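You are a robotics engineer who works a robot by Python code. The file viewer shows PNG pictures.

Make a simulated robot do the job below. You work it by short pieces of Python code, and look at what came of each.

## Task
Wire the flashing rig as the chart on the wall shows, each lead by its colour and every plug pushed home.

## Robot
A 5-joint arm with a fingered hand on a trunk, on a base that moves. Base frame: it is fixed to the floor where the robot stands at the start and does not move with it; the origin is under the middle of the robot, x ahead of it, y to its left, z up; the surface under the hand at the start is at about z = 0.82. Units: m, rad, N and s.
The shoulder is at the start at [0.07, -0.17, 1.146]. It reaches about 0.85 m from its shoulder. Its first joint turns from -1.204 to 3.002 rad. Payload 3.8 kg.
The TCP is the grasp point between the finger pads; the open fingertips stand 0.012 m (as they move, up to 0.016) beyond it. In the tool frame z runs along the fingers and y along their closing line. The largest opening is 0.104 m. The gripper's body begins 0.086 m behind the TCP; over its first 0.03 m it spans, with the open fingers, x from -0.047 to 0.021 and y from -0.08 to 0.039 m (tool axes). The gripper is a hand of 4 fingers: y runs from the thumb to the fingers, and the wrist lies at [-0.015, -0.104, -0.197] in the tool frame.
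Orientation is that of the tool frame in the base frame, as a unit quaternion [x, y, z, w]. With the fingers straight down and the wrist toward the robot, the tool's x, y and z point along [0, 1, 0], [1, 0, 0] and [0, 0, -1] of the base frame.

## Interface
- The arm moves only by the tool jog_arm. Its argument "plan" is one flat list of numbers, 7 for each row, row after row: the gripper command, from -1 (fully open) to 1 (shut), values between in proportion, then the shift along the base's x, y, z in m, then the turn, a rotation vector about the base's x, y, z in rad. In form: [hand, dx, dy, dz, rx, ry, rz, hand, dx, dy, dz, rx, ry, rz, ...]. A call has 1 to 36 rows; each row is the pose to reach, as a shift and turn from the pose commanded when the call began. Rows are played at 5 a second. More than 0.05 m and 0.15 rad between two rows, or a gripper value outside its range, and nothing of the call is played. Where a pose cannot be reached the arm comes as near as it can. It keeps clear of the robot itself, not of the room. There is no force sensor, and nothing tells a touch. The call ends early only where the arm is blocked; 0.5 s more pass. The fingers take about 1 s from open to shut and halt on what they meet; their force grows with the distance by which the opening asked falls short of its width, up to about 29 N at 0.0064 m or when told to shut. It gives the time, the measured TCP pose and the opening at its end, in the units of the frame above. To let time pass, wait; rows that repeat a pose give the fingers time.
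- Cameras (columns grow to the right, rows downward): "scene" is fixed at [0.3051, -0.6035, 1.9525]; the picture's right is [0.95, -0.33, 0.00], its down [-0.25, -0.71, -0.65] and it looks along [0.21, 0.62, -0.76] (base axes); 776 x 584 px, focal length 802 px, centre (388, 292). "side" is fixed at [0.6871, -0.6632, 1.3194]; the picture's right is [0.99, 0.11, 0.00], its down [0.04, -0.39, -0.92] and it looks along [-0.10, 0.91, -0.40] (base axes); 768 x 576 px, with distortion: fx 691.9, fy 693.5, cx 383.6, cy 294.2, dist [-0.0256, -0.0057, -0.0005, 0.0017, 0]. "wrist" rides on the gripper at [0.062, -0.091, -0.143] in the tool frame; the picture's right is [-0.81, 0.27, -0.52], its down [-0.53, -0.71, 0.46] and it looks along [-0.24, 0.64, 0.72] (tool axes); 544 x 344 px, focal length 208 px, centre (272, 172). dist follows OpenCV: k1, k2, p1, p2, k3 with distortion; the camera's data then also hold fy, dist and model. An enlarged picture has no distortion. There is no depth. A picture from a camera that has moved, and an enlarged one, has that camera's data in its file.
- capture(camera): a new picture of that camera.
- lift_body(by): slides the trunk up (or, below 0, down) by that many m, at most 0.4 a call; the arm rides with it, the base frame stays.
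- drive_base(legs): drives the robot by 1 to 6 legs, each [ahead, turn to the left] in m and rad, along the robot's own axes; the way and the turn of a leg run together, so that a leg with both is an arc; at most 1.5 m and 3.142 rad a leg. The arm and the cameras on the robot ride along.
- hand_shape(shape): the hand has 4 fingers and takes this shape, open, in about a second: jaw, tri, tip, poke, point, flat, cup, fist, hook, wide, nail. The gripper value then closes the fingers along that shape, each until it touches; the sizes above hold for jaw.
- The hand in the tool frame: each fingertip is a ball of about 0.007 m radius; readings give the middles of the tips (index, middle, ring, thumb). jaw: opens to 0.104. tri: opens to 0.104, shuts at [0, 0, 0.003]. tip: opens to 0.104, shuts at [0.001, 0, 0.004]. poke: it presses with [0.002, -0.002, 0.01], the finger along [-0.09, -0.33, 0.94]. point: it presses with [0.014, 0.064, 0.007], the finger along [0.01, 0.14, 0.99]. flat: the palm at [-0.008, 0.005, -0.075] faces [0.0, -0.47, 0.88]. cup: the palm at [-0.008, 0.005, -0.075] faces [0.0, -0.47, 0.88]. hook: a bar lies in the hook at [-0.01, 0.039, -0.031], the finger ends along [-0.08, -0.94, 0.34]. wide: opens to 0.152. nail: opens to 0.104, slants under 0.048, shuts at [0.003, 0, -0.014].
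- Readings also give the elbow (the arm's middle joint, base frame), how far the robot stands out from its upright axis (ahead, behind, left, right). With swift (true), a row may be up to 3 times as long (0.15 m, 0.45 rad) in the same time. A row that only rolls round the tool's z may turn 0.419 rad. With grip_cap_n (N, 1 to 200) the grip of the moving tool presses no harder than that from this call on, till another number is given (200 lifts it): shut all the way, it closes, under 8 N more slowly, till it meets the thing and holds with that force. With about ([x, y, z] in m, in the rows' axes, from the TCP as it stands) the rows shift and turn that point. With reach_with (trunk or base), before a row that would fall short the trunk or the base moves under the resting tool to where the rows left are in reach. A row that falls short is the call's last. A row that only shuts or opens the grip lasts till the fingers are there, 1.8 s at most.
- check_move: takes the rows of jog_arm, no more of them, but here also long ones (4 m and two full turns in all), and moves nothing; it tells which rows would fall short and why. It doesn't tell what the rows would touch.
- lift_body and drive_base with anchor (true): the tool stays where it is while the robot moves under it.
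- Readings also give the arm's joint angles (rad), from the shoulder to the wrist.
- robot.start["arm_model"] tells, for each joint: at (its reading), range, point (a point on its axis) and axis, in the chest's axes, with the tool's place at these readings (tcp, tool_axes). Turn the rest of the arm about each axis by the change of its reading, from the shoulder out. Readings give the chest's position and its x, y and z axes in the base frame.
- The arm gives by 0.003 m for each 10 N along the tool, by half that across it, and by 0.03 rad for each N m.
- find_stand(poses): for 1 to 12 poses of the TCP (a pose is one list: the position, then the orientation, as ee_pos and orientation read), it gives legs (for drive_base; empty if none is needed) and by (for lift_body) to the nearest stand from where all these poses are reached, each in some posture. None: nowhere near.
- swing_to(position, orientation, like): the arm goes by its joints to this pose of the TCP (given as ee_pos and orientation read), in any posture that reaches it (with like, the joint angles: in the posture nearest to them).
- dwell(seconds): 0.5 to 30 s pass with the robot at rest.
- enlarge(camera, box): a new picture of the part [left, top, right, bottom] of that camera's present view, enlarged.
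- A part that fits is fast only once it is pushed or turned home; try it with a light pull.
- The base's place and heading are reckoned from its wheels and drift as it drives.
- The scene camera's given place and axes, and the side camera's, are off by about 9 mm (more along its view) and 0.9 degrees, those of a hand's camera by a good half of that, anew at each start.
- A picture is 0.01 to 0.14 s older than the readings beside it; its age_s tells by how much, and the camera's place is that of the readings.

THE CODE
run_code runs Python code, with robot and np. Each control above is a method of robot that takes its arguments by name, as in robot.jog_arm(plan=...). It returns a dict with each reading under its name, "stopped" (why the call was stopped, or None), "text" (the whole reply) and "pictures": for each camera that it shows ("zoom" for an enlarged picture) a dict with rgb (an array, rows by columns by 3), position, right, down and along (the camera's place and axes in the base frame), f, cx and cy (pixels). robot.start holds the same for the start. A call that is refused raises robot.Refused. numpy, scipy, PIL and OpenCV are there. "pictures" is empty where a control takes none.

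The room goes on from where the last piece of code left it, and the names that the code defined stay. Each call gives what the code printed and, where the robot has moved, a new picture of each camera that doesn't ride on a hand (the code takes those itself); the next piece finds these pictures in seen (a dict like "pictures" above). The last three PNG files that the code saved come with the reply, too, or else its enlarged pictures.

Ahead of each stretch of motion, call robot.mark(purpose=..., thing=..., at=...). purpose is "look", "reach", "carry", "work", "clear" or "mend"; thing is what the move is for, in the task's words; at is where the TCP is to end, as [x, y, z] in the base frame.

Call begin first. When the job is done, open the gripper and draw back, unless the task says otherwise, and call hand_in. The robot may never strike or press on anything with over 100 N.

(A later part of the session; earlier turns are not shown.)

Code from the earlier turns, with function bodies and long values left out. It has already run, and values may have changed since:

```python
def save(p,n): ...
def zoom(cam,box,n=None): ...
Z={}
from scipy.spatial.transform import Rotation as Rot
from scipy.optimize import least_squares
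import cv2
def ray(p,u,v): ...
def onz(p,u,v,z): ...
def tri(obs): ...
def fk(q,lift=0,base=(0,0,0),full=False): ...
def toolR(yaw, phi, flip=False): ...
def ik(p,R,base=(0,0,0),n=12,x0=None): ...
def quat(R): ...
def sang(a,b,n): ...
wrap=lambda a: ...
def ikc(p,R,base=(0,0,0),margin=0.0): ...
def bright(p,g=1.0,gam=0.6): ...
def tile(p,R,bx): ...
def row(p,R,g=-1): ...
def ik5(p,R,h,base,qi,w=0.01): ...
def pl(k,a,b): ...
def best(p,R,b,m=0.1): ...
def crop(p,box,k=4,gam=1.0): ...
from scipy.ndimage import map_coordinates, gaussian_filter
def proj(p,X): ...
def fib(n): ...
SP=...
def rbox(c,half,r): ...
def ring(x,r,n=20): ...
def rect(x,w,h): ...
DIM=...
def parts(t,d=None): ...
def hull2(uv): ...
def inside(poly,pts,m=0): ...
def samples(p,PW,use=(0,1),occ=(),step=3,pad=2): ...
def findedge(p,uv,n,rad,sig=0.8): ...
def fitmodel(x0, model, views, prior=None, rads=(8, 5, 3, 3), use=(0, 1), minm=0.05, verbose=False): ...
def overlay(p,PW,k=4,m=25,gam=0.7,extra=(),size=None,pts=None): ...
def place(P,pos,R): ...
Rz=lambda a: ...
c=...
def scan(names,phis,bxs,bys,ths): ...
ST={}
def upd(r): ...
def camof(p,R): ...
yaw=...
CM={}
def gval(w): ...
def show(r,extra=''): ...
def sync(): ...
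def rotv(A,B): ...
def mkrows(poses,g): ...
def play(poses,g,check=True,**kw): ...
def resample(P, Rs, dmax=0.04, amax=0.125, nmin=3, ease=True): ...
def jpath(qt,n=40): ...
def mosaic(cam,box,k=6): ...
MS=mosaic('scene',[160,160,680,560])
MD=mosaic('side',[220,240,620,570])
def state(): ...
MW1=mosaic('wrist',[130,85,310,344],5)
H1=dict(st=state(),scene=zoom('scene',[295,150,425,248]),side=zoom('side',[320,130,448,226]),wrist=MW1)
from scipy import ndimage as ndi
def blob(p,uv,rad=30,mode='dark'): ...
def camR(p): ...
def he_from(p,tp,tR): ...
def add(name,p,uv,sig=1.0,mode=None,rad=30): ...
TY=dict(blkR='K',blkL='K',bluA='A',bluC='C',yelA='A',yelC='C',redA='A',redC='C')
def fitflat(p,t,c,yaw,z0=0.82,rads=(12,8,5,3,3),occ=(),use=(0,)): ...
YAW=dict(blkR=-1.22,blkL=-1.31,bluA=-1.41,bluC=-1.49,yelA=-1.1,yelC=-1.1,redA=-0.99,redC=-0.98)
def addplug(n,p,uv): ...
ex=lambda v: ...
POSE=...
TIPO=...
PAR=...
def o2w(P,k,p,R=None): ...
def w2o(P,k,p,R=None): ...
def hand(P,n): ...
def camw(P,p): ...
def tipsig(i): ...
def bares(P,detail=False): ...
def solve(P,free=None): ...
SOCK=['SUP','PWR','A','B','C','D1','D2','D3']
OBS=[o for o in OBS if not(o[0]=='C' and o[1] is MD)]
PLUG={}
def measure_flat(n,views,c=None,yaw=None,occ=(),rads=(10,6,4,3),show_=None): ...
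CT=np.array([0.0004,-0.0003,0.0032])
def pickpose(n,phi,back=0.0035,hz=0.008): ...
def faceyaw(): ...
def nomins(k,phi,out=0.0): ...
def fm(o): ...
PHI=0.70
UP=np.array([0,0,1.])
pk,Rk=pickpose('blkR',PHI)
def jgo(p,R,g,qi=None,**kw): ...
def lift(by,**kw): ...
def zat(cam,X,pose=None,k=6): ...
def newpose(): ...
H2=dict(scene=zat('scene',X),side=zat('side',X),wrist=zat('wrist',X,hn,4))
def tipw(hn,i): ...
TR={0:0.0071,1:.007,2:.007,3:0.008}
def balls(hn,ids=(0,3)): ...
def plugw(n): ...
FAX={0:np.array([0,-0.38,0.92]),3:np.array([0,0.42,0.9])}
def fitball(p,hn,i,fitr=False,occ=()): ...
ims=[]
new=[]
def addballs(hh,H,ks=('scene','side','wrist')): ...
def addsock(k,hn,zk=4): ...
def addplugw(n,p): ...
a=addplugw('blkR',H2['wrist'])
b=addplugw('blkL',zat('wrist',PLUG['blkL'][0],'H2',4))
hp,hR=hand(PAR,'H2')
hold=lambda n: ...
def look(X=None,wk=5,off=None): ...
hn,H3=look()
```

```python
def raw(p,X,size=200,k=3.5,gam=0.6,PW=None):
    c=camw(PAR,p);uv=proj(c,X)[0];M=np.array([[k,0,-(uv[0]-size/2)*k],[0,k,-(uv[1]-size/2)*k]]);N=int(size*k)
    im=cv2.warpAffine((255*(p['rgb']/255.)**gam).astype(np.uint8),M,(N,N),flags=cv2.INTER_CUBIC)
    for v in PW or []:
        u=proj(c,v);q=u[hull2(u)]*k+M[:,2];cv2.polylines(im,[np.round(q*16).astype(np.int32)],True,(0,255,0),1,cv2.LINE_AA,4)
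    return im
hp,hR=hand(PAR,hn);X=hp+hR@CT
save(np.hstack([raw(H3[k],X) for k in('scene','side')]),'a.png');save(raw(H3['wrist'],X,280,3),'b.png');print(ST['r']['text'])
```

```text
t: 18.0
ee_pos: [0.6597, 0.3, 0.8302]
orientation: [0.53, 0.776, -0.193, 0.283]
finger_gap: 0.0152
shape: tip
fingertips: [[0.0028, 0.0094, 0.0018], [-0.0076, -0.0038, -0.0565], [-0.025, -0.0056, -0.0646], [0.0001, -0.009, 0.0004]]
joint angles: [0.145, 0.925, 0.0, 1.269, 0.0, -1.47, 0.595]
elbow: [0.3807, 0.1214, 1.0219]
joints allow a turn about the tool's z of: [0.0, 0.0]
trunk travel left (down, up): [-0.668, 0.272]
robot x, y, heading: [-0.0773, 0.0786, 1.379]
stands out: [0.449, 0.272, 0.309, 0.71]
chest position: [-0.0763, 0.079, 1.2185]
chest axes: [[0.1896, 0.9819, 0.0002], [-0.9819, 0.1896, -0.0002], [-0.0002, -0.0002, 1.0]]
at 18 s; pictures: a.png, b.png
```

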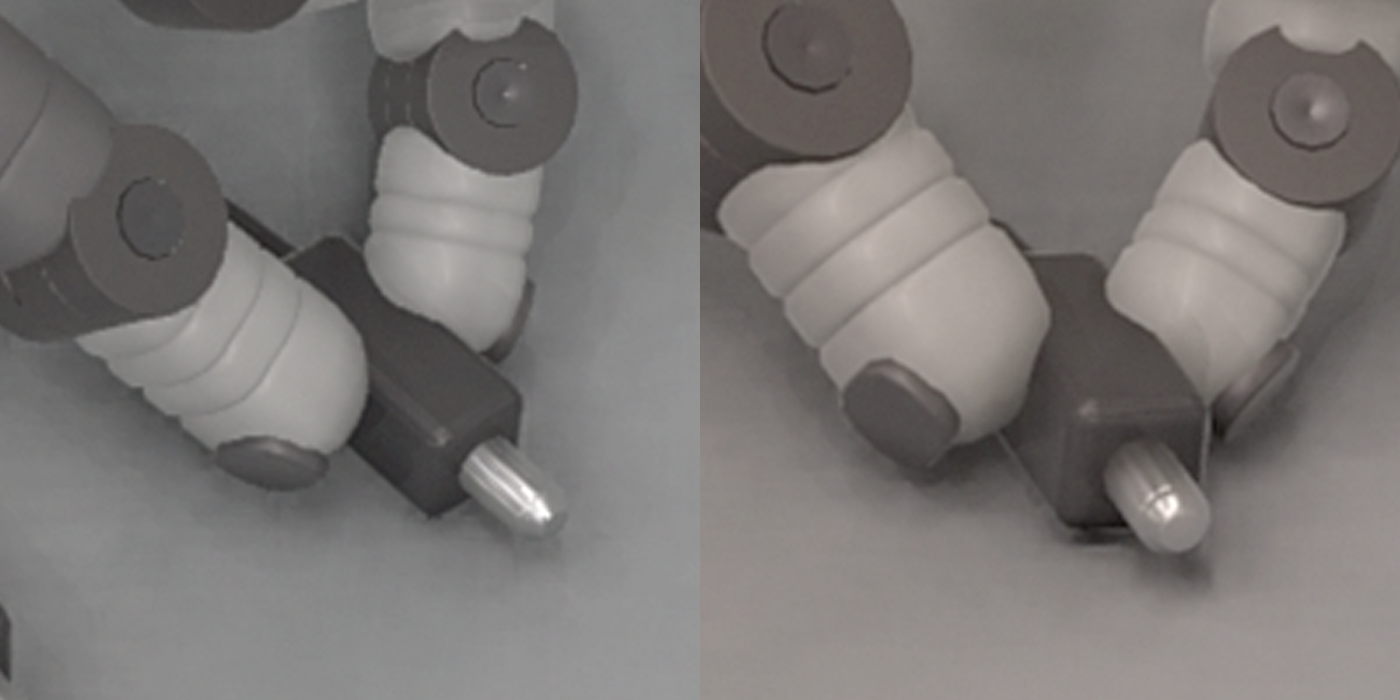

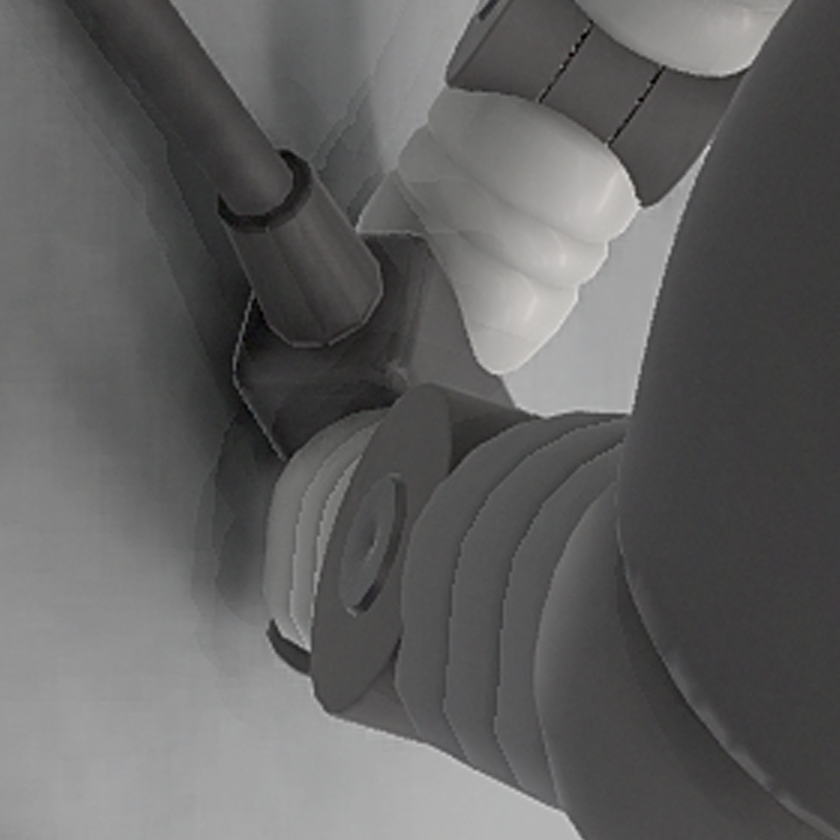

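```python
robot.mark(purpose='carry',thing='black lead plug to SUPPLY OUT',at=nomins('SUP',PHI,0.016)[0].tolist())
play([(CM['p']+UP*z,CM['R']) for z in (0.004,0.011,0.019,0.025)],1.0)
print(ST['r']['fingertips'])
hn,H4=look()
def capsule(a,b,r): return np.vstack([a+r*SP,b+r*SP])
def fingers(hn):
    hp,hR=hand(PAR,hn);T=POSE[hn]['tips'];o=[]
    for i,ax,r in ((0,np.array([0.05,0.45,-0.89]),0.0073),(3,np.array([0,-0.55,-0.83]),0.0083)):
        o.append(capsule(hp+hR@T[i],hp+hR@(T[i]+ax*0.022),r))
    o.append(capsule(hp+hR@(T[3]+[0,-0.012,-0.018]),hp+hR@np.array([0.005,-0.03,-0.06]),0.0115))
    return o
def held(hn,t,g):
    hp,hR=hand(PAR,hn);return place(parts(t),hp+hR@g[0],hR@g[1])
def fitheld(hn,H,t,g,ks=('scene','side','wrist'),rads=(8,5,3,3),use=(0,2),sp=0.003,sr=0.1,fn='a.png',occ=None):
    hp,hR=hand(PAR,hn);P=parts(t);V=[H[k] for k in ks];C=[camw(PAR,v) for v in V];oc=fingers(hn) if occ is None else occ
    def gg(x): return g[0]+g[1]@(x[:3]+np.cross(x[3:],[0.012,0,0])),g[1]@ex(x[3:])
    def model(x,i):
        a,b=gg(x);return C[i],place(P,hp+hR@a,hR@b),oc
    x=fitmodel(np.zeros(6),model,V,prior=lambda x:x/np.array([sp]*3+[sr]*3),rads=rads,use=use,minm=0.03,verbose=True)
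    sd=np.sqrt(np.diag(np.linalg.inv(fitmodel.J.T@fitmodel.J)))
    if fn: save(np.hstack([overlay(C[i],model(x,i)[1],gam=0.55,pts=np.vstack([o[5] for o in fitmodel.OB if o[0]==i]+[np.zeros((1,2))])) for i in range(len(V))]),fn)
    a,b=gg(x);print('delta mm',(x[:3]*1000).round(2),'rad',x[3:].round(3),'sd',(sd[:3]*1000).round(2),sd[3:].round(3))
    print('plug world rpy',Rot.from_matrix(hR@b).as_euler('xyz').round(3),'front',hp+hR@a,'pinch in plug',(b.T@(CT-a)*1000).round(1))
    return a,b
hp3,hR3=hand(PAR,'H3');c,yaw=PLUG['blkR'];g0=(hR3.T@(c+Rz(yaw)@[DIM['K']['L']/2,0,0]+[0.0005,0.0005,0.0008]-hp3),hR3.T@Rz(yaw))
def parts(t,d=None):
    d=d or DIM[t]
    body=rbox([-d['L']/2,0,0],[d['L']/2,d['W']/2,d['H']/2],d['r'])
    if t=='K': nose=np.vstack([ring(0,d['nw']/2),ring(d['nl']-d['cl'],d['nw']/2),ring(d['nl'],d['nw']/2-d['cw'])])
    else: nose=np.vstack([rect(0,d['nw'],d['nh']),rect(d['nl']-d['cl'],d['nw'],d['nh']),rect(d['nl'],d['nw']-2*d['cw'],d['nh']-2*d['ch'])])
    boot=np.vstack([ring(-d['L'],.0037),ring(-d['L']-.0098,.0027)])
    return [body,nose,boot]
G=fitheld(hn,H4,'K',g0,use=(0,1,2))
hp,hR=hand(PAR,hn);X=hp+hR@CT
save(np.hstack([raw(H4[k],X) for k in('scene','side')]),'b.png')
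```

```text
CHECK: would fall short: row 3, 4 (row 3: the arm can't take that pose from this posture; short by 0.009 m and 0.0 rad; no clear posture reaches the last pose from here; it does with the tool turned by [-0.07, 0.192, -0.175] rad about the base axes; with reach_with the robot looks for a place from which the rows are in reach)
fingertips at the last pose, as now bent (base frame): [[0.669, 0.303, 0.851], [0.645, 0.326, 0.902], [0.646, 0.318, 0.919], [0.651, 0.296, 0.853]]
Traceback (most recent call last):
  File "code36", line 3, in <module>
    play([(CM['p']+UP*z,CM['R']) for z in (0.004,0.011,0.019,0.025)],1.0)
    ~~~~^^^^^^^^^^^^^^^^^^^^^^^^^^^^^^^^^^^^^^^^^^^^^^^^^^^^^^^^^^^^^^^^^
  File "code21", line 16, in play
    if 'every row is in reach' not in c['text']: print('CHECK:',c['text']); raise RuntimeError('not in reach')
                                                                            ^^^^^^^^^^^^^^^^^^^^^^^^^^^^^^^^^^
RuntimeError: not in reach
at 18 s; pictures: scene, side
```

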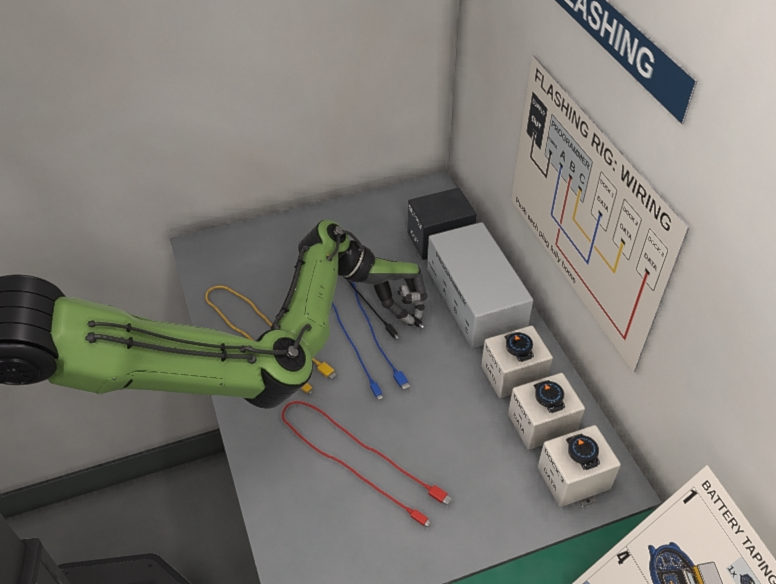

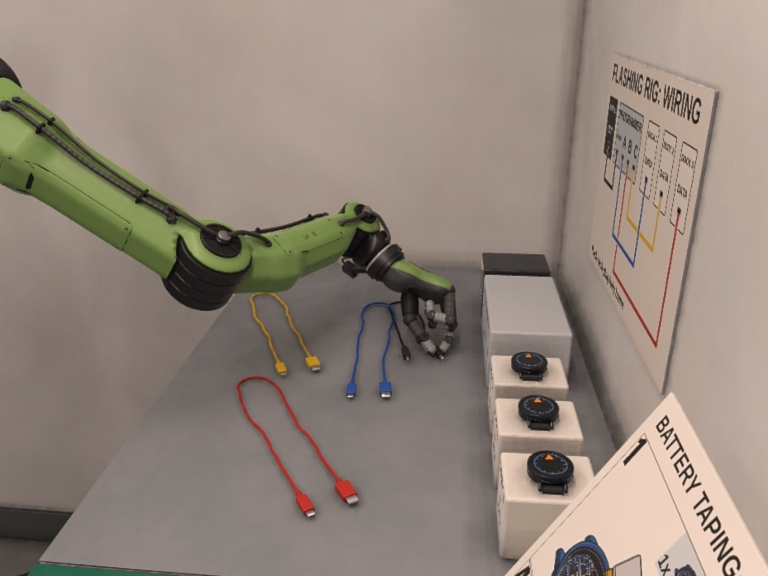

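```python
def project(poses,h=None,q=None):
    q=ST['q'] if q is None else q;h=ST['h'] if h is None else h;out=[]
    for p,R in poses:
        q,e,er=ik5(p,R,h,ST['base'],q);assert np.abs(e).max()<5e-4,(e,q)
        out.append((np.array(p),fk(q,h,ST['base'])[1]))
    project.q=q;project.er=er
    return out
ps=project([(CM['p']+UP*z,CM['R']) for z in (0.0,0.004,0.011,0.019,0.025)]);print([rotv(R,CM['R']) for p,R in ps],project.q)
print(robot.check_move(plan=mkrows(ps,1.0))['text'])
for z in (0.008,0.012,0.016,0.02,0.03,-0.01,-0.02,-0.03):
    print(z,robot.check_move(plan=mkrows([(CM['p']+UP*z,CM['R'])],1.0))['text'][:150].replace('\n',' '))
```

```text
[array([0.0016, 0.0017, 0.0009]), array([-0.0016, -0.0016, -0.0009]), array([-0.0072, -0.0073, -0.0039]), array([-0.0137, -0.0135, -0.0076]), array([-0.0185, -0.0179, -0.0104])] [ 0.1547  0.9526  1.3112 -1.5349  0.5773]
every row is in reach
fingertips at the last pose, as now bent (base frame): [[0.669, 0.303, 0.851], [0.644, 0.327, 0.901], [0.645, 0.319, 0.919], [0.651, 0.296, 0.853]]
0.008 every row is in reach fingertips at the last pose, as now bent (base frame): [[0.669, 0.303, 0.834], [0.645, 0.326, 0.885], [0.646, 0.318, 0.902], [0.
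0.012 every row is in reach fingertips at the last pose, as now bent (base frame): [[0.669, 0.303, 0.838], [0.645, 0.326, 0.889], [0.646, 0.318, 0.906], [0.
0.016 would fall short: row 1 (row 1: the arm can't take that pose from this posture; short by 0.009 m and 0.0 rad; no clear posture reaches the last pose f
0.02 would fall short: row 1 (row 1: the arm can't take that pose from this posture; short by 0.011 m and 0.0 rad; no clear posture reaches the last pose f
0.03 would fall short: row 1 (row 1: the arm can't take that pose from this posture; short by 0.021 m and 0.0 rad; no clear posture reaches the last pose f
-0.01 every row is in reach fingertips at the last pose, as now bent (base frame): [[0.669, 0.303, 0.816], [0.645, 0.326, 0.867], [0.646, 0.318, 0.884], [0.
-0.02 would fall short: row 1 (row 1: the arm can't take that pose from this posture; short by 0.011 m and 0.0 rad; no clear posture reaches the last pose f
-0.03 would fall short: row 1 (row 1: the arm can't take that pose from this posture; short by 0.021 m and 0.0 rad; no clear posture reaches the last pose f
at 18 s; pictures: scene, side
```

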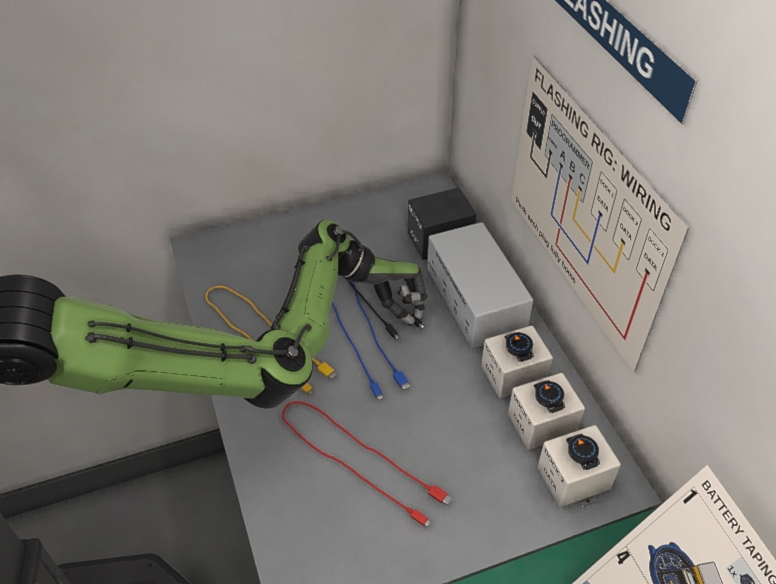

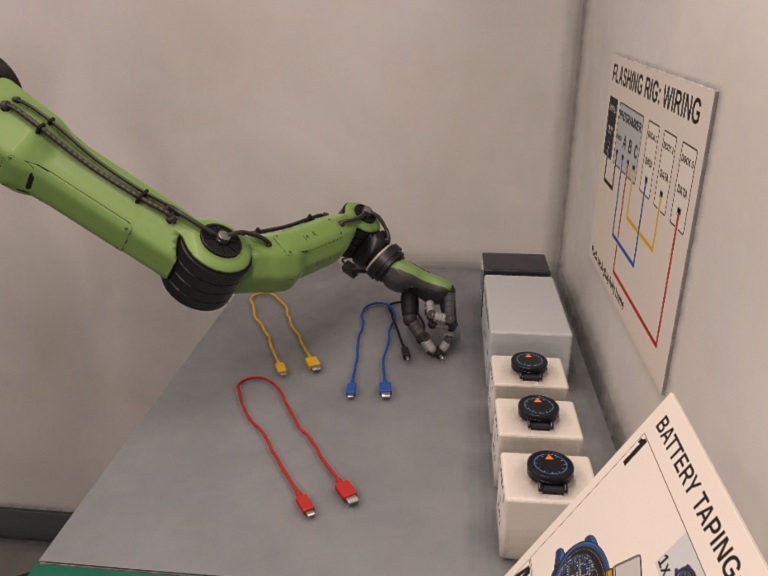

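```python
play(ps[1:],1.0)
print(ST['r']['fingertips'])
hn,H4=look()
def capsule(a,b,r): return np.vstack([a+r*SP,b+r*SP])
def fingers(hn):
    hp,hR=hand(PAR,hn);T=POSE[hn]['tips'];o=[]
    for i,ax,r in ((0,np.array([0.05,0.45,-0.89]),0.0073),(3,np.array([0,-0.55,-0.83]),0.0083)):
        o.append(capsule(hp+hR@T[i],hp+hR@(T[i]+ax*0.022),r))
    o.append(capsule(hp+hR@(T[3]+[0,-0.012,-0.018]),hp+hR@np.array([0.005,-0.03,-0.06]),0.0115))
    return o
def held(hn,t,g):
    hp,hR=hand(PAR,hn);return place(parts(t),hp+hR@g[0],hR@g[1])
def fitheld(hn,H,t,g,ks=('scene','side','wrist'),rads=(8,5,3,3),use=(0,2),sp=0.003,sr=0.1,fn='a.png',occ=None):
    hp,hR=hand(PAR,hn);P=parts(t);V=[H[k] for k in ks];C=[camw(PAR,v) for v in V];oc=fingers(hn) if occ is None else occ
    def gg(x): return g[0]+g[1]@(x[:3]+np.cross(x[3:],[0.012,0,0])),g[1]@ex(x[3:])
    def model(x,i):
        a,b=gg(x);return C[i],place(P,hp+hR@a,hR@b),oc
    x=fitmodel(np.zeros(6),model,V,prior=lambda x:x/np.array([sp]*3+[sr]*3),rads=rads,use=use,minm=0.03,verbose=True)
    sd=np.sqrt(np.diag(np.linalg.inv(fitmodel.J.T@fitmodel.J)))
    if fn: save(np.hstack([overlay(C[i],model(x,i)[1],gam=0.55,pts=np.vstack([o[5] for o in fitmodel.OB if o[0]==i]+[np.zeros((1,2))])) for i in range(len(V))]),fn)
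    a,b=gg(x);print('delta mm',(x[:3]*1000).round(2),'rad',x[3:].round(3),'sd',(sd[:3]*1000).round(2),sd[3:].round(3))
    print('plug world rpy',Rot.from_matrix(hR@b).as_euler('xyz').round(3),'front',hp+hR@a,'pinch in plug',(b.T@(CT-a)*1000).round(1))
    return a,b
hp3,hR3=hand(PAR,'H3');c,yaw=PLUG['blkR'];g0=(hR3.T@(c+Rz(yaw)@[DIM['K']['L']/2,0,0]+[0.0005,0.0005,0.0008]-hp3),hR3.T@Rz(yaw))
def parts(t,d=None):
    d=d or DIM[t]
    body=rbox([-d['L']/2,0,0],[d['L']/2,d['W']/2,d['H']/2],d['r'])
    if t=='K': nose=np.vstack([ring(0,d['nw']/2),ring(d['nl']-d['cl'],d['nw']/2),ring(d['nl'],d['nw']/2-d['cw'])])
    else: nose=np.vstack([rect(0,d['nw'],d['nh']),rect(d['nl']-d['cl'],d['nw'],d['nh']),rect(d['nl'],d['nw']-2*d['cw'],d['nh']-2*d['ch'])])
    boot=np.vstack([ring(-d['L'],.0037),ring(-d['L']-.0098,.0027)])
    return [body,nose,boot]
G=fitheld(hn,H4,'K',g0,use=(0,1,2))
hp,hR=hand(PAR,hn);X=hp+hR@CT
save(np.hstack([raw(H4[k],X) for k in('scene','side')]),'b.png')
```

```text
t 19.9 p [0.6595, 0.2996, 0.8542] gap 0.0138 q [ 0.154  0.951  1.314 -1.538  0.578] h 0.0721 base [-0.0752  0.0801  1.38  ] stopped None err mm [-1.2 -0.5 -0.9] rot [-0.0013  0.0004  0.0002]
[[0.0015, 0.0097, 0.003], [-0.0071, -0.0022, -0.0589], [-0.0253, -0.0043, -0.0661], [0.0009, -0.0106, 0.001]]
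n [(0, 0, 29), (0, 1, 14), (0, 2, 11), (1, 0, 27), (1, 1, 6), (1, 2, 5), (2, 0, 18), (2, 2, 24)] med 0.42
delta mm [-0.64 -0.22 -2.49] rad [-0.043  0.001  0.008] sd [0.21 0.08 0.11] [0.036 0.01  0.01 ]
plug world rpy [-0.034 -0.025 -1.225] front [0.6703 0.2721 0.8476] pinch in plug [-14.8  -1.7   4.3]
at 20 s; pictures: scene, side, a.png, b.png
```

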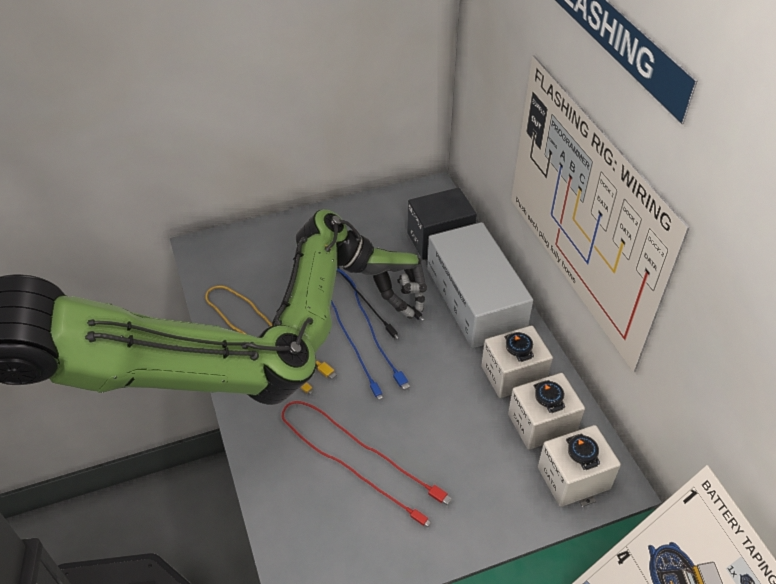

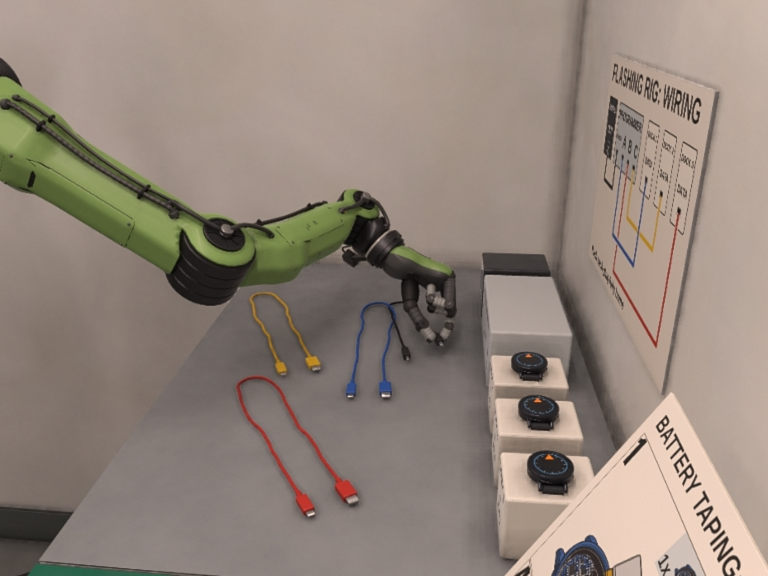

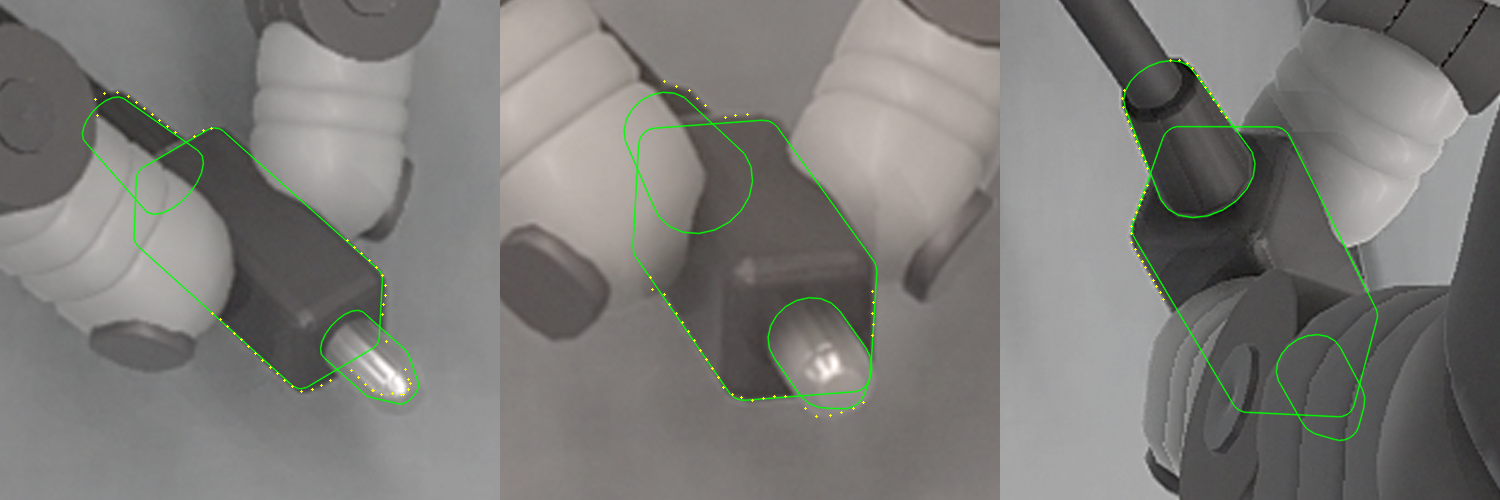

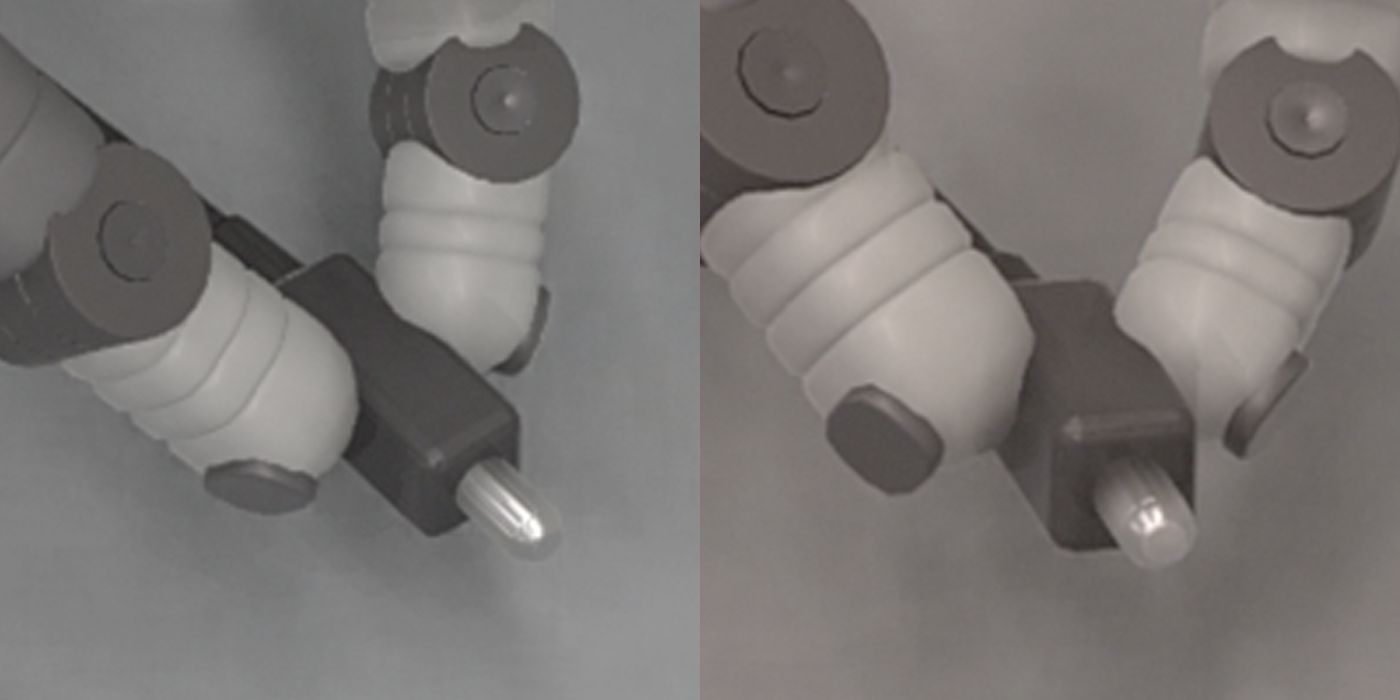

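```python
def fitdims(t,items):
    d0=DIM[t];keys=['L','W','H','nl'];V=[];own=[]
    for j,(n,vs) in enumerate(items):
        for v in vs: V.append(v);own.append(j)
    C=[camw(PAR,v) for v in V]
    def model(x,i):
        d=dict(d0,**{k:x[a] for a,k in enumerate(keys)});y=x[4+6*own[i]:10+6*own[i]];c,yaw=PLUG[items[own[i]][0]]
        return C[i],place([v+[d['L']/2,0,0] for v in parts(t,d)],c+y[:3],Rz(yaw)@ex(y[3:])),()
    x0=np.r_[[d0[k] for k in keys],np.zeros(6*len(items))]
    x=fitmodel(x0,model,V,prior=lambda x:(x-x0)/np.r_[[.002]*4,[.001,.001,.0005,.02,.02,.05]*len(items)],rads=(6,4,3,3),use=(0,1),minm=0.03,verbose=True)
    print(t,x[:4]*1000,x[4:].reshape(-1,6));return [cv2.resize(overlay(C[i],model(x,i)[1],gam=0.55),(350,350),interpolation=cv2.INTER_AREA) for i in range(len(V))]
wl=[o[1] for o in OBS if o[0]=='blkL'][-1]
a=fitdims('K',[('blkR',[MS,MD,MW1,H2['wrist']]),('blkL',[MS,MD,MW1,wl])])
b=fitdims('A',[('redA',[MS,MD,Z['w2']]),('bluA',[MS,MD]),('yelA',[MS,MD])])
c=fitdims('C',[('redC',[MS,MD,Z['w2']]),('bluC',[MS,MD]),('yelC',[MS,MD])])
save(np.vstack([np.hstack(a[:4]),np.hstack(a[4:]),np.hstack(b[:3]+b[4:5]),np.hstack(c[:3]+c[4:5])]),'a.png')
RES=0.00015
def face():
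    SX=np.array([PAR['X'+k] for k in SOCK]);cf=np.polyfit(SX[:,1],SX[:,0],1);return cf
YT,ZT=0.52,0.905
def f3(u,v):
    y=YT-np.asarray(u)*RES;z=ZT-np.asarray(v)*RES;return np.stack([np.polyval(face(),y),y,z],-1)
NU,NV=int(0.66/RES),int(0.087/RES)
def rectify(p,c=None):
    c=c or camw(PAR,p);uu,vv=np.meshgrid(np.arange(NU),np.arange(NV));X=f3(uu,vv).reshape(-1,3);uv=proj(c,X).astype(np.float32);uv[(X-c['position'])@c['along']<0.02]=-100
    uv=uv.reshape(NV,NU,2);return cv2.remap(p['rgb'].astype(np.float32).mean(2),uv[...,0],uv[...,1],cv2.INTER_CUBIC)
TS,TW=rectify(MS),rectify(MW1)
save(np.vstack([TS[:,:2200],TW[:,:2200],TS[:,2200:4400],TW[:,2200:4400]]).clip(0,255).astype(np.uint8)[::1,::1],'b.png')
```

```text
n [(0, 0, 62), (0, 1, 7), (1, 0, 69), (2, 0, 59), (2, 1, 4), (3, 0, 81), (4, 0, 63), (4, 1, 6), (5, 0, 69), (6, 0, 71), (6, 1, 7), (7, 0, 100)] med 0.24
K [25.2865 10.5134 10.221   3.8305] [[-0.0001  0.0002  0.0002  0.0032 -0.0002 -0.0128]
 [-0.      0.0002  0.0002 -0.0101 -0.0011 -0.0211]]
n [(0, 0, 81), (0, 1, 34), (1, 0, 99), (1, 1, 38), (2, 0, 76), (2, 1, 31), (3, 0, 69), (3, 1, 28), (4, 0, 71), (4, 1, 23), (5, 0, 67), (5, 1, 28), (6, 0, 65), (6, 1, 21)] med 0.25
A [25.3501 16.59    8.5571  8.9728] [[ 0.0002 -0.0006  0.0002  0.0014  0.0006 -0.0275]
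 [ 0.0001 -0.0005  0.     -0.0015 -0.0034 -0.0172]
 [ 0.0001 -0.0004  0.     -0.0029 -0.0023 -0.0184]]
n [(0, 0, 79), (0, 1, 23), (1, 0, 91), (1, 1, 22), (2, 0, 80), (2, 1, 23), (3, 0, 64), (3, 1, 16), (4, 0, 62), (4, 1, 12), (5, 0, 65), (5, 1, 17), (6, 0, 58), (6, 1, 11)] med 0.26
C [25.5838 12.5505  7.7862  6.3598] [[ 0.0002 -0.0004  0.0001 -0.0049 -0.0381 -0.0312]
 [ 0.0002 -0.0005  0.0001 -0.0013 -0.0297  0.0061]
 [ 0.0001 -0.0005  0.0002  0.002  -0.0268 -0.0222]]
at 20 s; pictures: a.png
```

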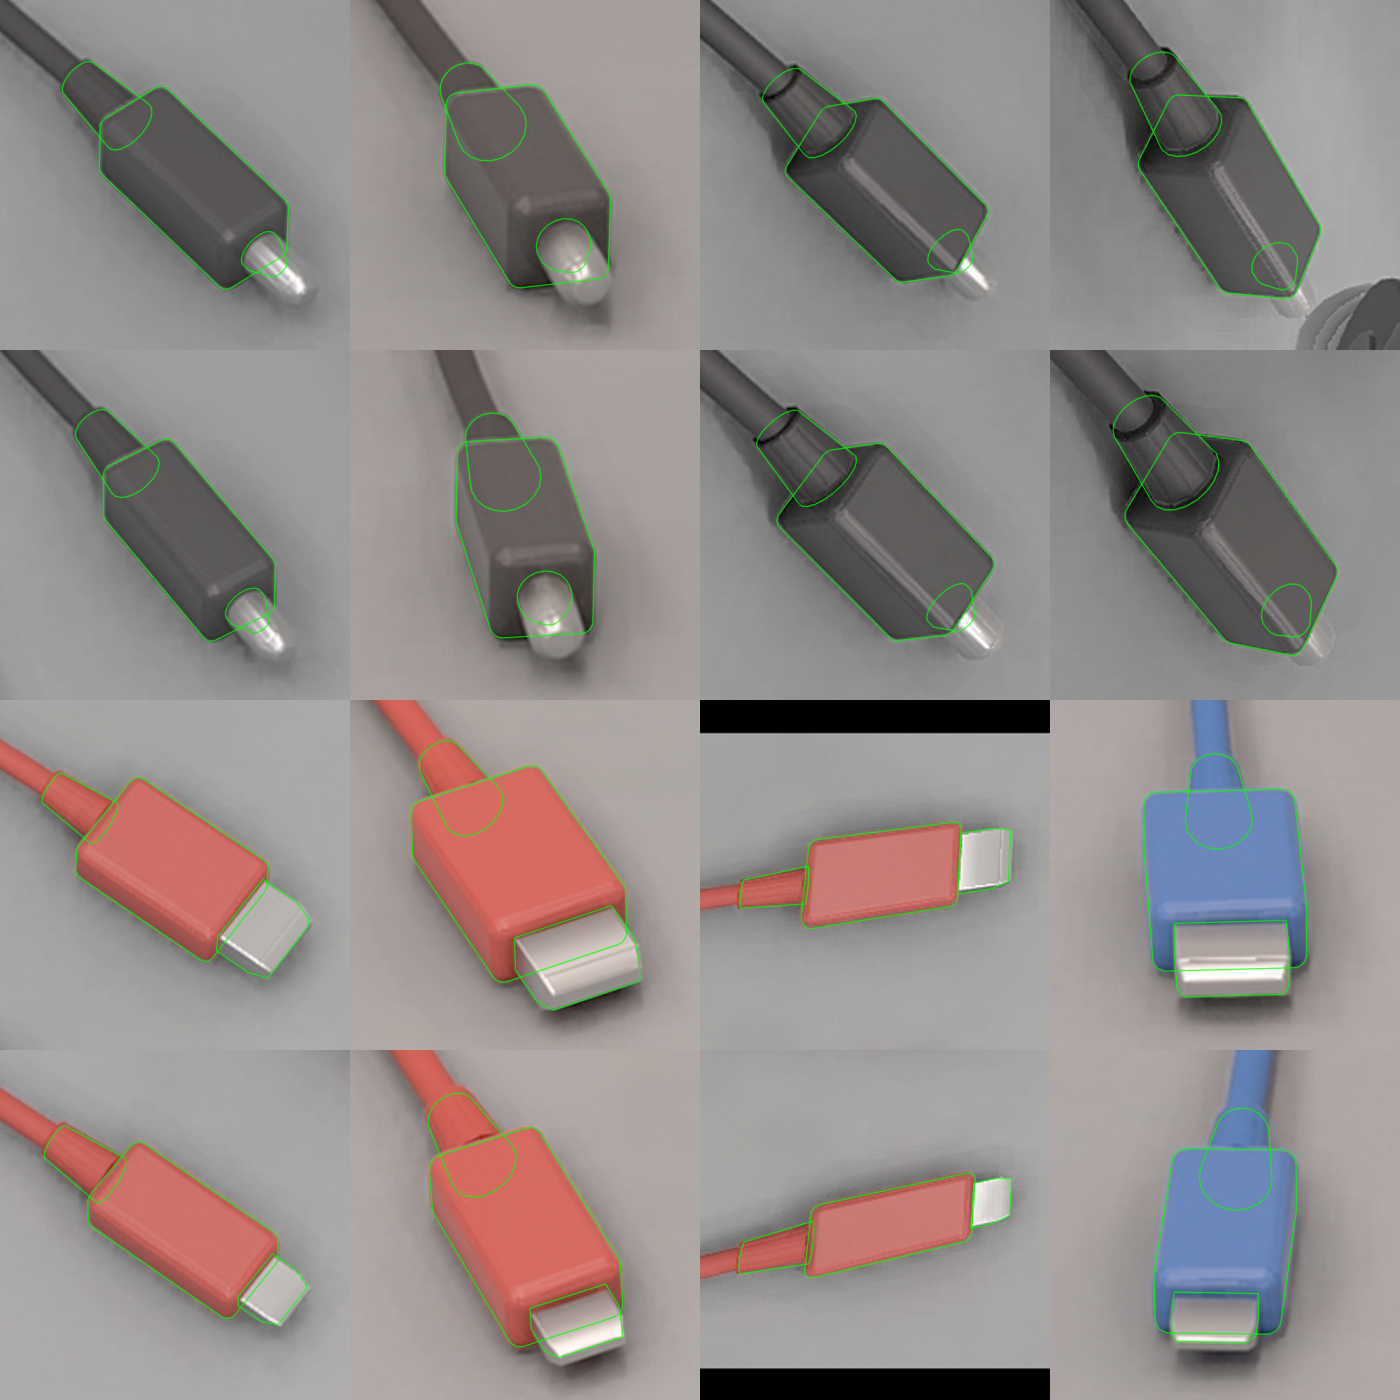

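```python
DIM['K'].update(L=.0253,W=.0104,H=.0103,nl=.0095);DIM['A'].update(L=.0253,W=.0165,H=.0085,nl=.009);DIM['C'].update(L=.0254,W=.0125,H=.0077,nl=.0065)
im=np.vstack([TS[:,:2200],TW[:,:2200],TS[:,2200:4400],TW[:,2200:4400]]).clip(0,255).astype(np.uint8)
save(cv2.resize(im,None,fx=0.55,fy=0.55,interpolation=cv2.INTER_AREA),'b.png')
PS=45
def patches(T,valid):
    g=gaussian_filter(T,1.5);gx=ndi.sobel(g,1);gy=ndi.sobel(g,0);B=lambda a:ndi.uniform_filter(a,2*PS)
    a,b,c=B(gx*gx),B(gx*gy),B(gy*gy);l=(a+c)/2-np.sqrt(((a-c)/2)**2+b*b);l=l*valid;out=[]
    while l.max()>25:
        v,u=np.unravel_index(l.argmax(),l.shape);out.append((u,v));l[max(0,v-60):v+60,max(0,u-70):u+70]=0
    return out
print({k:(round((YT-PAR['X'+k][1])/RES),round((ZT-PAR['X'+k][2])/RES)) for k in SOCK})
```

```text
{'SUP': (338, 269), 'PWR': (952, 269), 'A': (1341, 269), 'B': (1676, 269), 'C': (2011, 269), 'D1': (2681, 269), 'D2': (3384, 269), 'D3': (4086, 269)}
at 20 s; pictures: b.png
```

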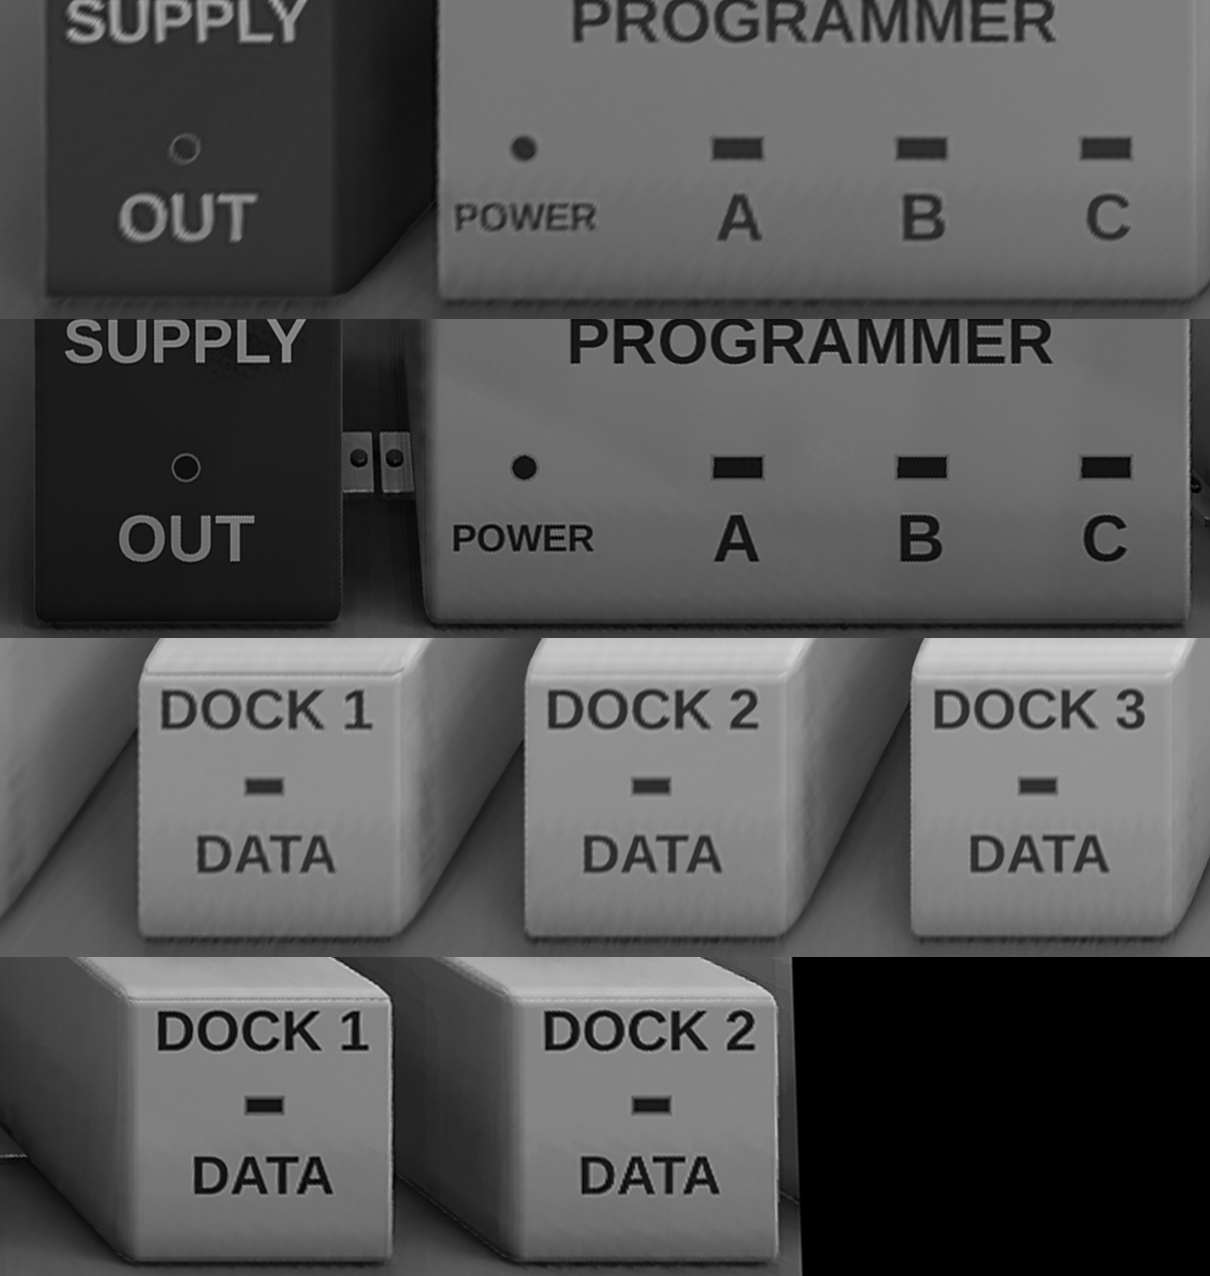

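```python
LOFF=0.0003;ZT=0.915;NV=int(0.097/RES);FC=face().copy()
def f3(u,v,off=None):
    y=YT-np.asarray(u)*RES;z=ZT-np.asarray(v)*RES;return np.stack([np.polyval(FC,y)+(LOFF if off is None else off),y,z],-1)
def rect_patch(p,c,u,v,hw,hh):
    uu,vv=np.meshgrid(np.arange(u-hw,u+hw+1),np.arange(v-hh,v+hh+1));X=f3(uu,vv).reshape(-1,3)
    if ((X-c['position'])@c['along']).min()<0.03: return None
    uv=proj(c,X).astype(np.float32).reshape(2*hh+1,2*hw+1,2);H,W=p['rgb'].shape[:2]
    if uv.min()<1 or uv[...,0].max()>W-2 or uv[...,1].max()>H-2: return None
    if '_g' not in p: p['_g']=p['rgb'].astype(np.float32).mean(2)
    return cv2.remap(p['_g'],uv[...,0],uv[...,1],cv2.INTER_CUBIC)
dv=67
PC=[(u,35+dv) for u in (175,285,395,505)]+[(u,397+dv) for u in (262,345,425)]+[(u,397+dv) for u in (870,950,1035,1341,1676,2011)]+[(u,35+dv) for u in range(1085,1900,112)]
for u0 in (2681,3384,4086): PC+=[(u0+d,130+dv) for d in (-140,-40,60,160)]+[(u0+d,393+dv) for d in (-80,0,80)]
def match(ref,p,c,u,v,sr):
    T=rect_patch(p,c,u,v,55+sr,55+sr)
    if T is None: return None
    m=cv2.matchTemplate(gaussian_filter(T,1.5),ref,cv2.TM_CCOEFF_NORMED);j,i=np.unravel_index(m.argmax(),m.shape)
    if min(i,j)<1 or max(i,j)>2*sr-1: return None
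    dx=(m[j,i-1]-m[j,i+1])/(2*(m[j,i-1]-2*m[j,i]+m[j,i+1]));dy=(m[j-1,i]-m[j+1,i])/(2*(m[j-1,i]-2*m[j,i]+m[j+1,i]))
    return i-sr+dx,j-sr+dy,m[j,i]
def mkrefs():
    global REF
    REF={}
    for u,v in PC:
        p=MW1 if u<3700 else MS;REF[(u,v)]=gaussian_filter(rect_patch(p,camw(PAR,p),u,v,65,65),1.5)[10:-10,10:-10].copy()
for LOFF in (0.0,0.0003,0.0004):
    mkrefs();m=np.array([(u,v)+tuple(match(REF[(u,v)],MS,camw(PAR,MS),u,v,15)) for u,v in PC if u<3700]);print(LOFF,m[:,2:].mean(0),m[:,2:].std(0))
print(m.round(1).T)
```

```text
0.0 [ 5.3208 -3.9349  0.9752] [1.1176 0.3404 0.0144]
0.0003 [ 0.3647 -0.6322  0.9751] [0.8812 0.3041 0.0145]
0.0004 [-1.2955  0.4799  0.9747] [0.8099 0.3173 0.0142]
[[ 175.   285.   395.   505.   262.   345.   425.   870.   950.  1035.  1341.  1676.  2011.  1085.  1197.  1309.  1421.  1533.  1645.  1757.  1869.  2541.
  2641.  2741.  2841.  2601.  2681.  2761.  3244.  3344.  3444.  3544.  3304.  3384.  3464. ]
 [ 102.   102.   102.   102.   464.   464.   464.   464.   464.   464.   464.   464.   464.   102.   102.   102.   102.   102.   102.   102.   102.   197.
   197.   197.   197.   460.   460.   460.   197.   197.   197.   197.   460.   460.   460. ]
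 [  -2.7   -2.8   -2.4   -1.8   -3.2   -2.8   -2.6   -2.    -1.8   -1.6   -1.5   -1.2   -1.    -1.    -0.9   -0.7   -0.6   -0.6   -0.4   -0.4   -0.4   -0.4
    -0.5   -0.4   -0.4   -1.2   -1.1   -1.2   -0.7   -0.7   -0.7   -1.1   -1.5   -1.5   -1.6]
 [   0.8    0.7    0.6    0.5    1.2    1.2    1.     1.1    1.1    0.8    0.7    0.5    0.4    0.3    0.4    0.4    0.4    0.4    0.5    0.5    0.4    0.3
     0.2    0.3    0.1    0.6    0.4    0.3    0.2    0.1    0.2    0.1    0.2    0.1    0.1]
 [   0.9    1.     1.     1.     1.     1.     1.     0.9    1.     0.9    1.     1.     1.     1.     1.     1.     1.     1.     1.     1.     1.     1.
     1.     1.     1.     1.     1.     1.     1.     1.     1.     1.     1.     1.     1. ]]
at 20 s; pictures: none, as the robot has not moved
```

```python
LOFF=0.00033;mkrefs();PATO={}
def wviews(hn,boxes=([136,0,408,172],[136,172,408,344],[136,86,408,258])):
    V=[]
    for b in boxes: p=zoom('wrist',b);p.update(cam='wrist',pose=hn);V.append(p)
    return V
NS=np.array([.0008]*3+[.003]*3)
def register(hn,V,verbose=True):
    for sr in (28,8):
        ob=[]
        for p in V:
            c=camw(PAR,p)
            for u,v in PC:
                m=match(REF[(u,v)],p,c,u,v,sr)
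                if m is not None and m[2]>0.88: ob.append((p,f3(u,v),proj(c,f3(u+m[0],v+m[1]))[0],(u,v)))
        if len(ob)<2: print('few matches',len(ob));return
        def f(x):
            P=dict(PAR);P['n'+hn]=x;C={id(p):camw(P,p) for p in V}
            return np.r_[np.concatenate([(proj(C[id(p)],X)[0]-uv)/0.35 for p,X,uv,_ in ob]),x/NS]
        r=least_squares(f,PAR['n'+hn],loss='soft_l1',f_scale=2,x_scale=0.001);PAR['n'+hn]=r.x
    PATO[hn]=ob
    if verbose: print('register',hn,len(ob),'u range',min(o[3][0] for o in ob),max(o[3][0] for o in ob),'rms px',(np.sqrt(np.mean(r.fun[:-6]**2))*0.35).round(2),'dp mm',(r.x[:3]*1000).round(2),'dr',r.x[3:].round(4))
H4['V']=wviews('H4');register('H4',H4['V'])
G=fitheld('H4',H4,'K',G,use=(0,2))
hp,hR=hand(PAR,'H4');print(w2o(PAR,1,hp)-CM['p'],rotv(w2o(PAR,1,hp,hR)[1],CM['R']))
```

```text
register H4 23 u range 870 4006 rms px 0.04 dp mm [ 1.62 -1.   -0.15] dr [-0.      0.0013  0.0007]
n [(0, 0, 30), (0, 2, 11), (1, 0, 26), (1, 2, 4), (2, 0, 19), (2, 2, 26)] med 0.25
delta mm [-0.37 -1.46  0.84] rad [ 0.011 -0.004 -0.021] sd [0.15 0.08 0.1 ] [0.032 0.009 0.009]
plug world rpy [-0.024 -0.029 -1.246] front [0.6701 0.2709 0.8484] pinch in plug [-14.4  -0.3   3.4]
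[ 0.0004 -0.0015 -0.0011] [-0.0014  0.0016  0.0009]
at 20 s; pictures: a.png
```

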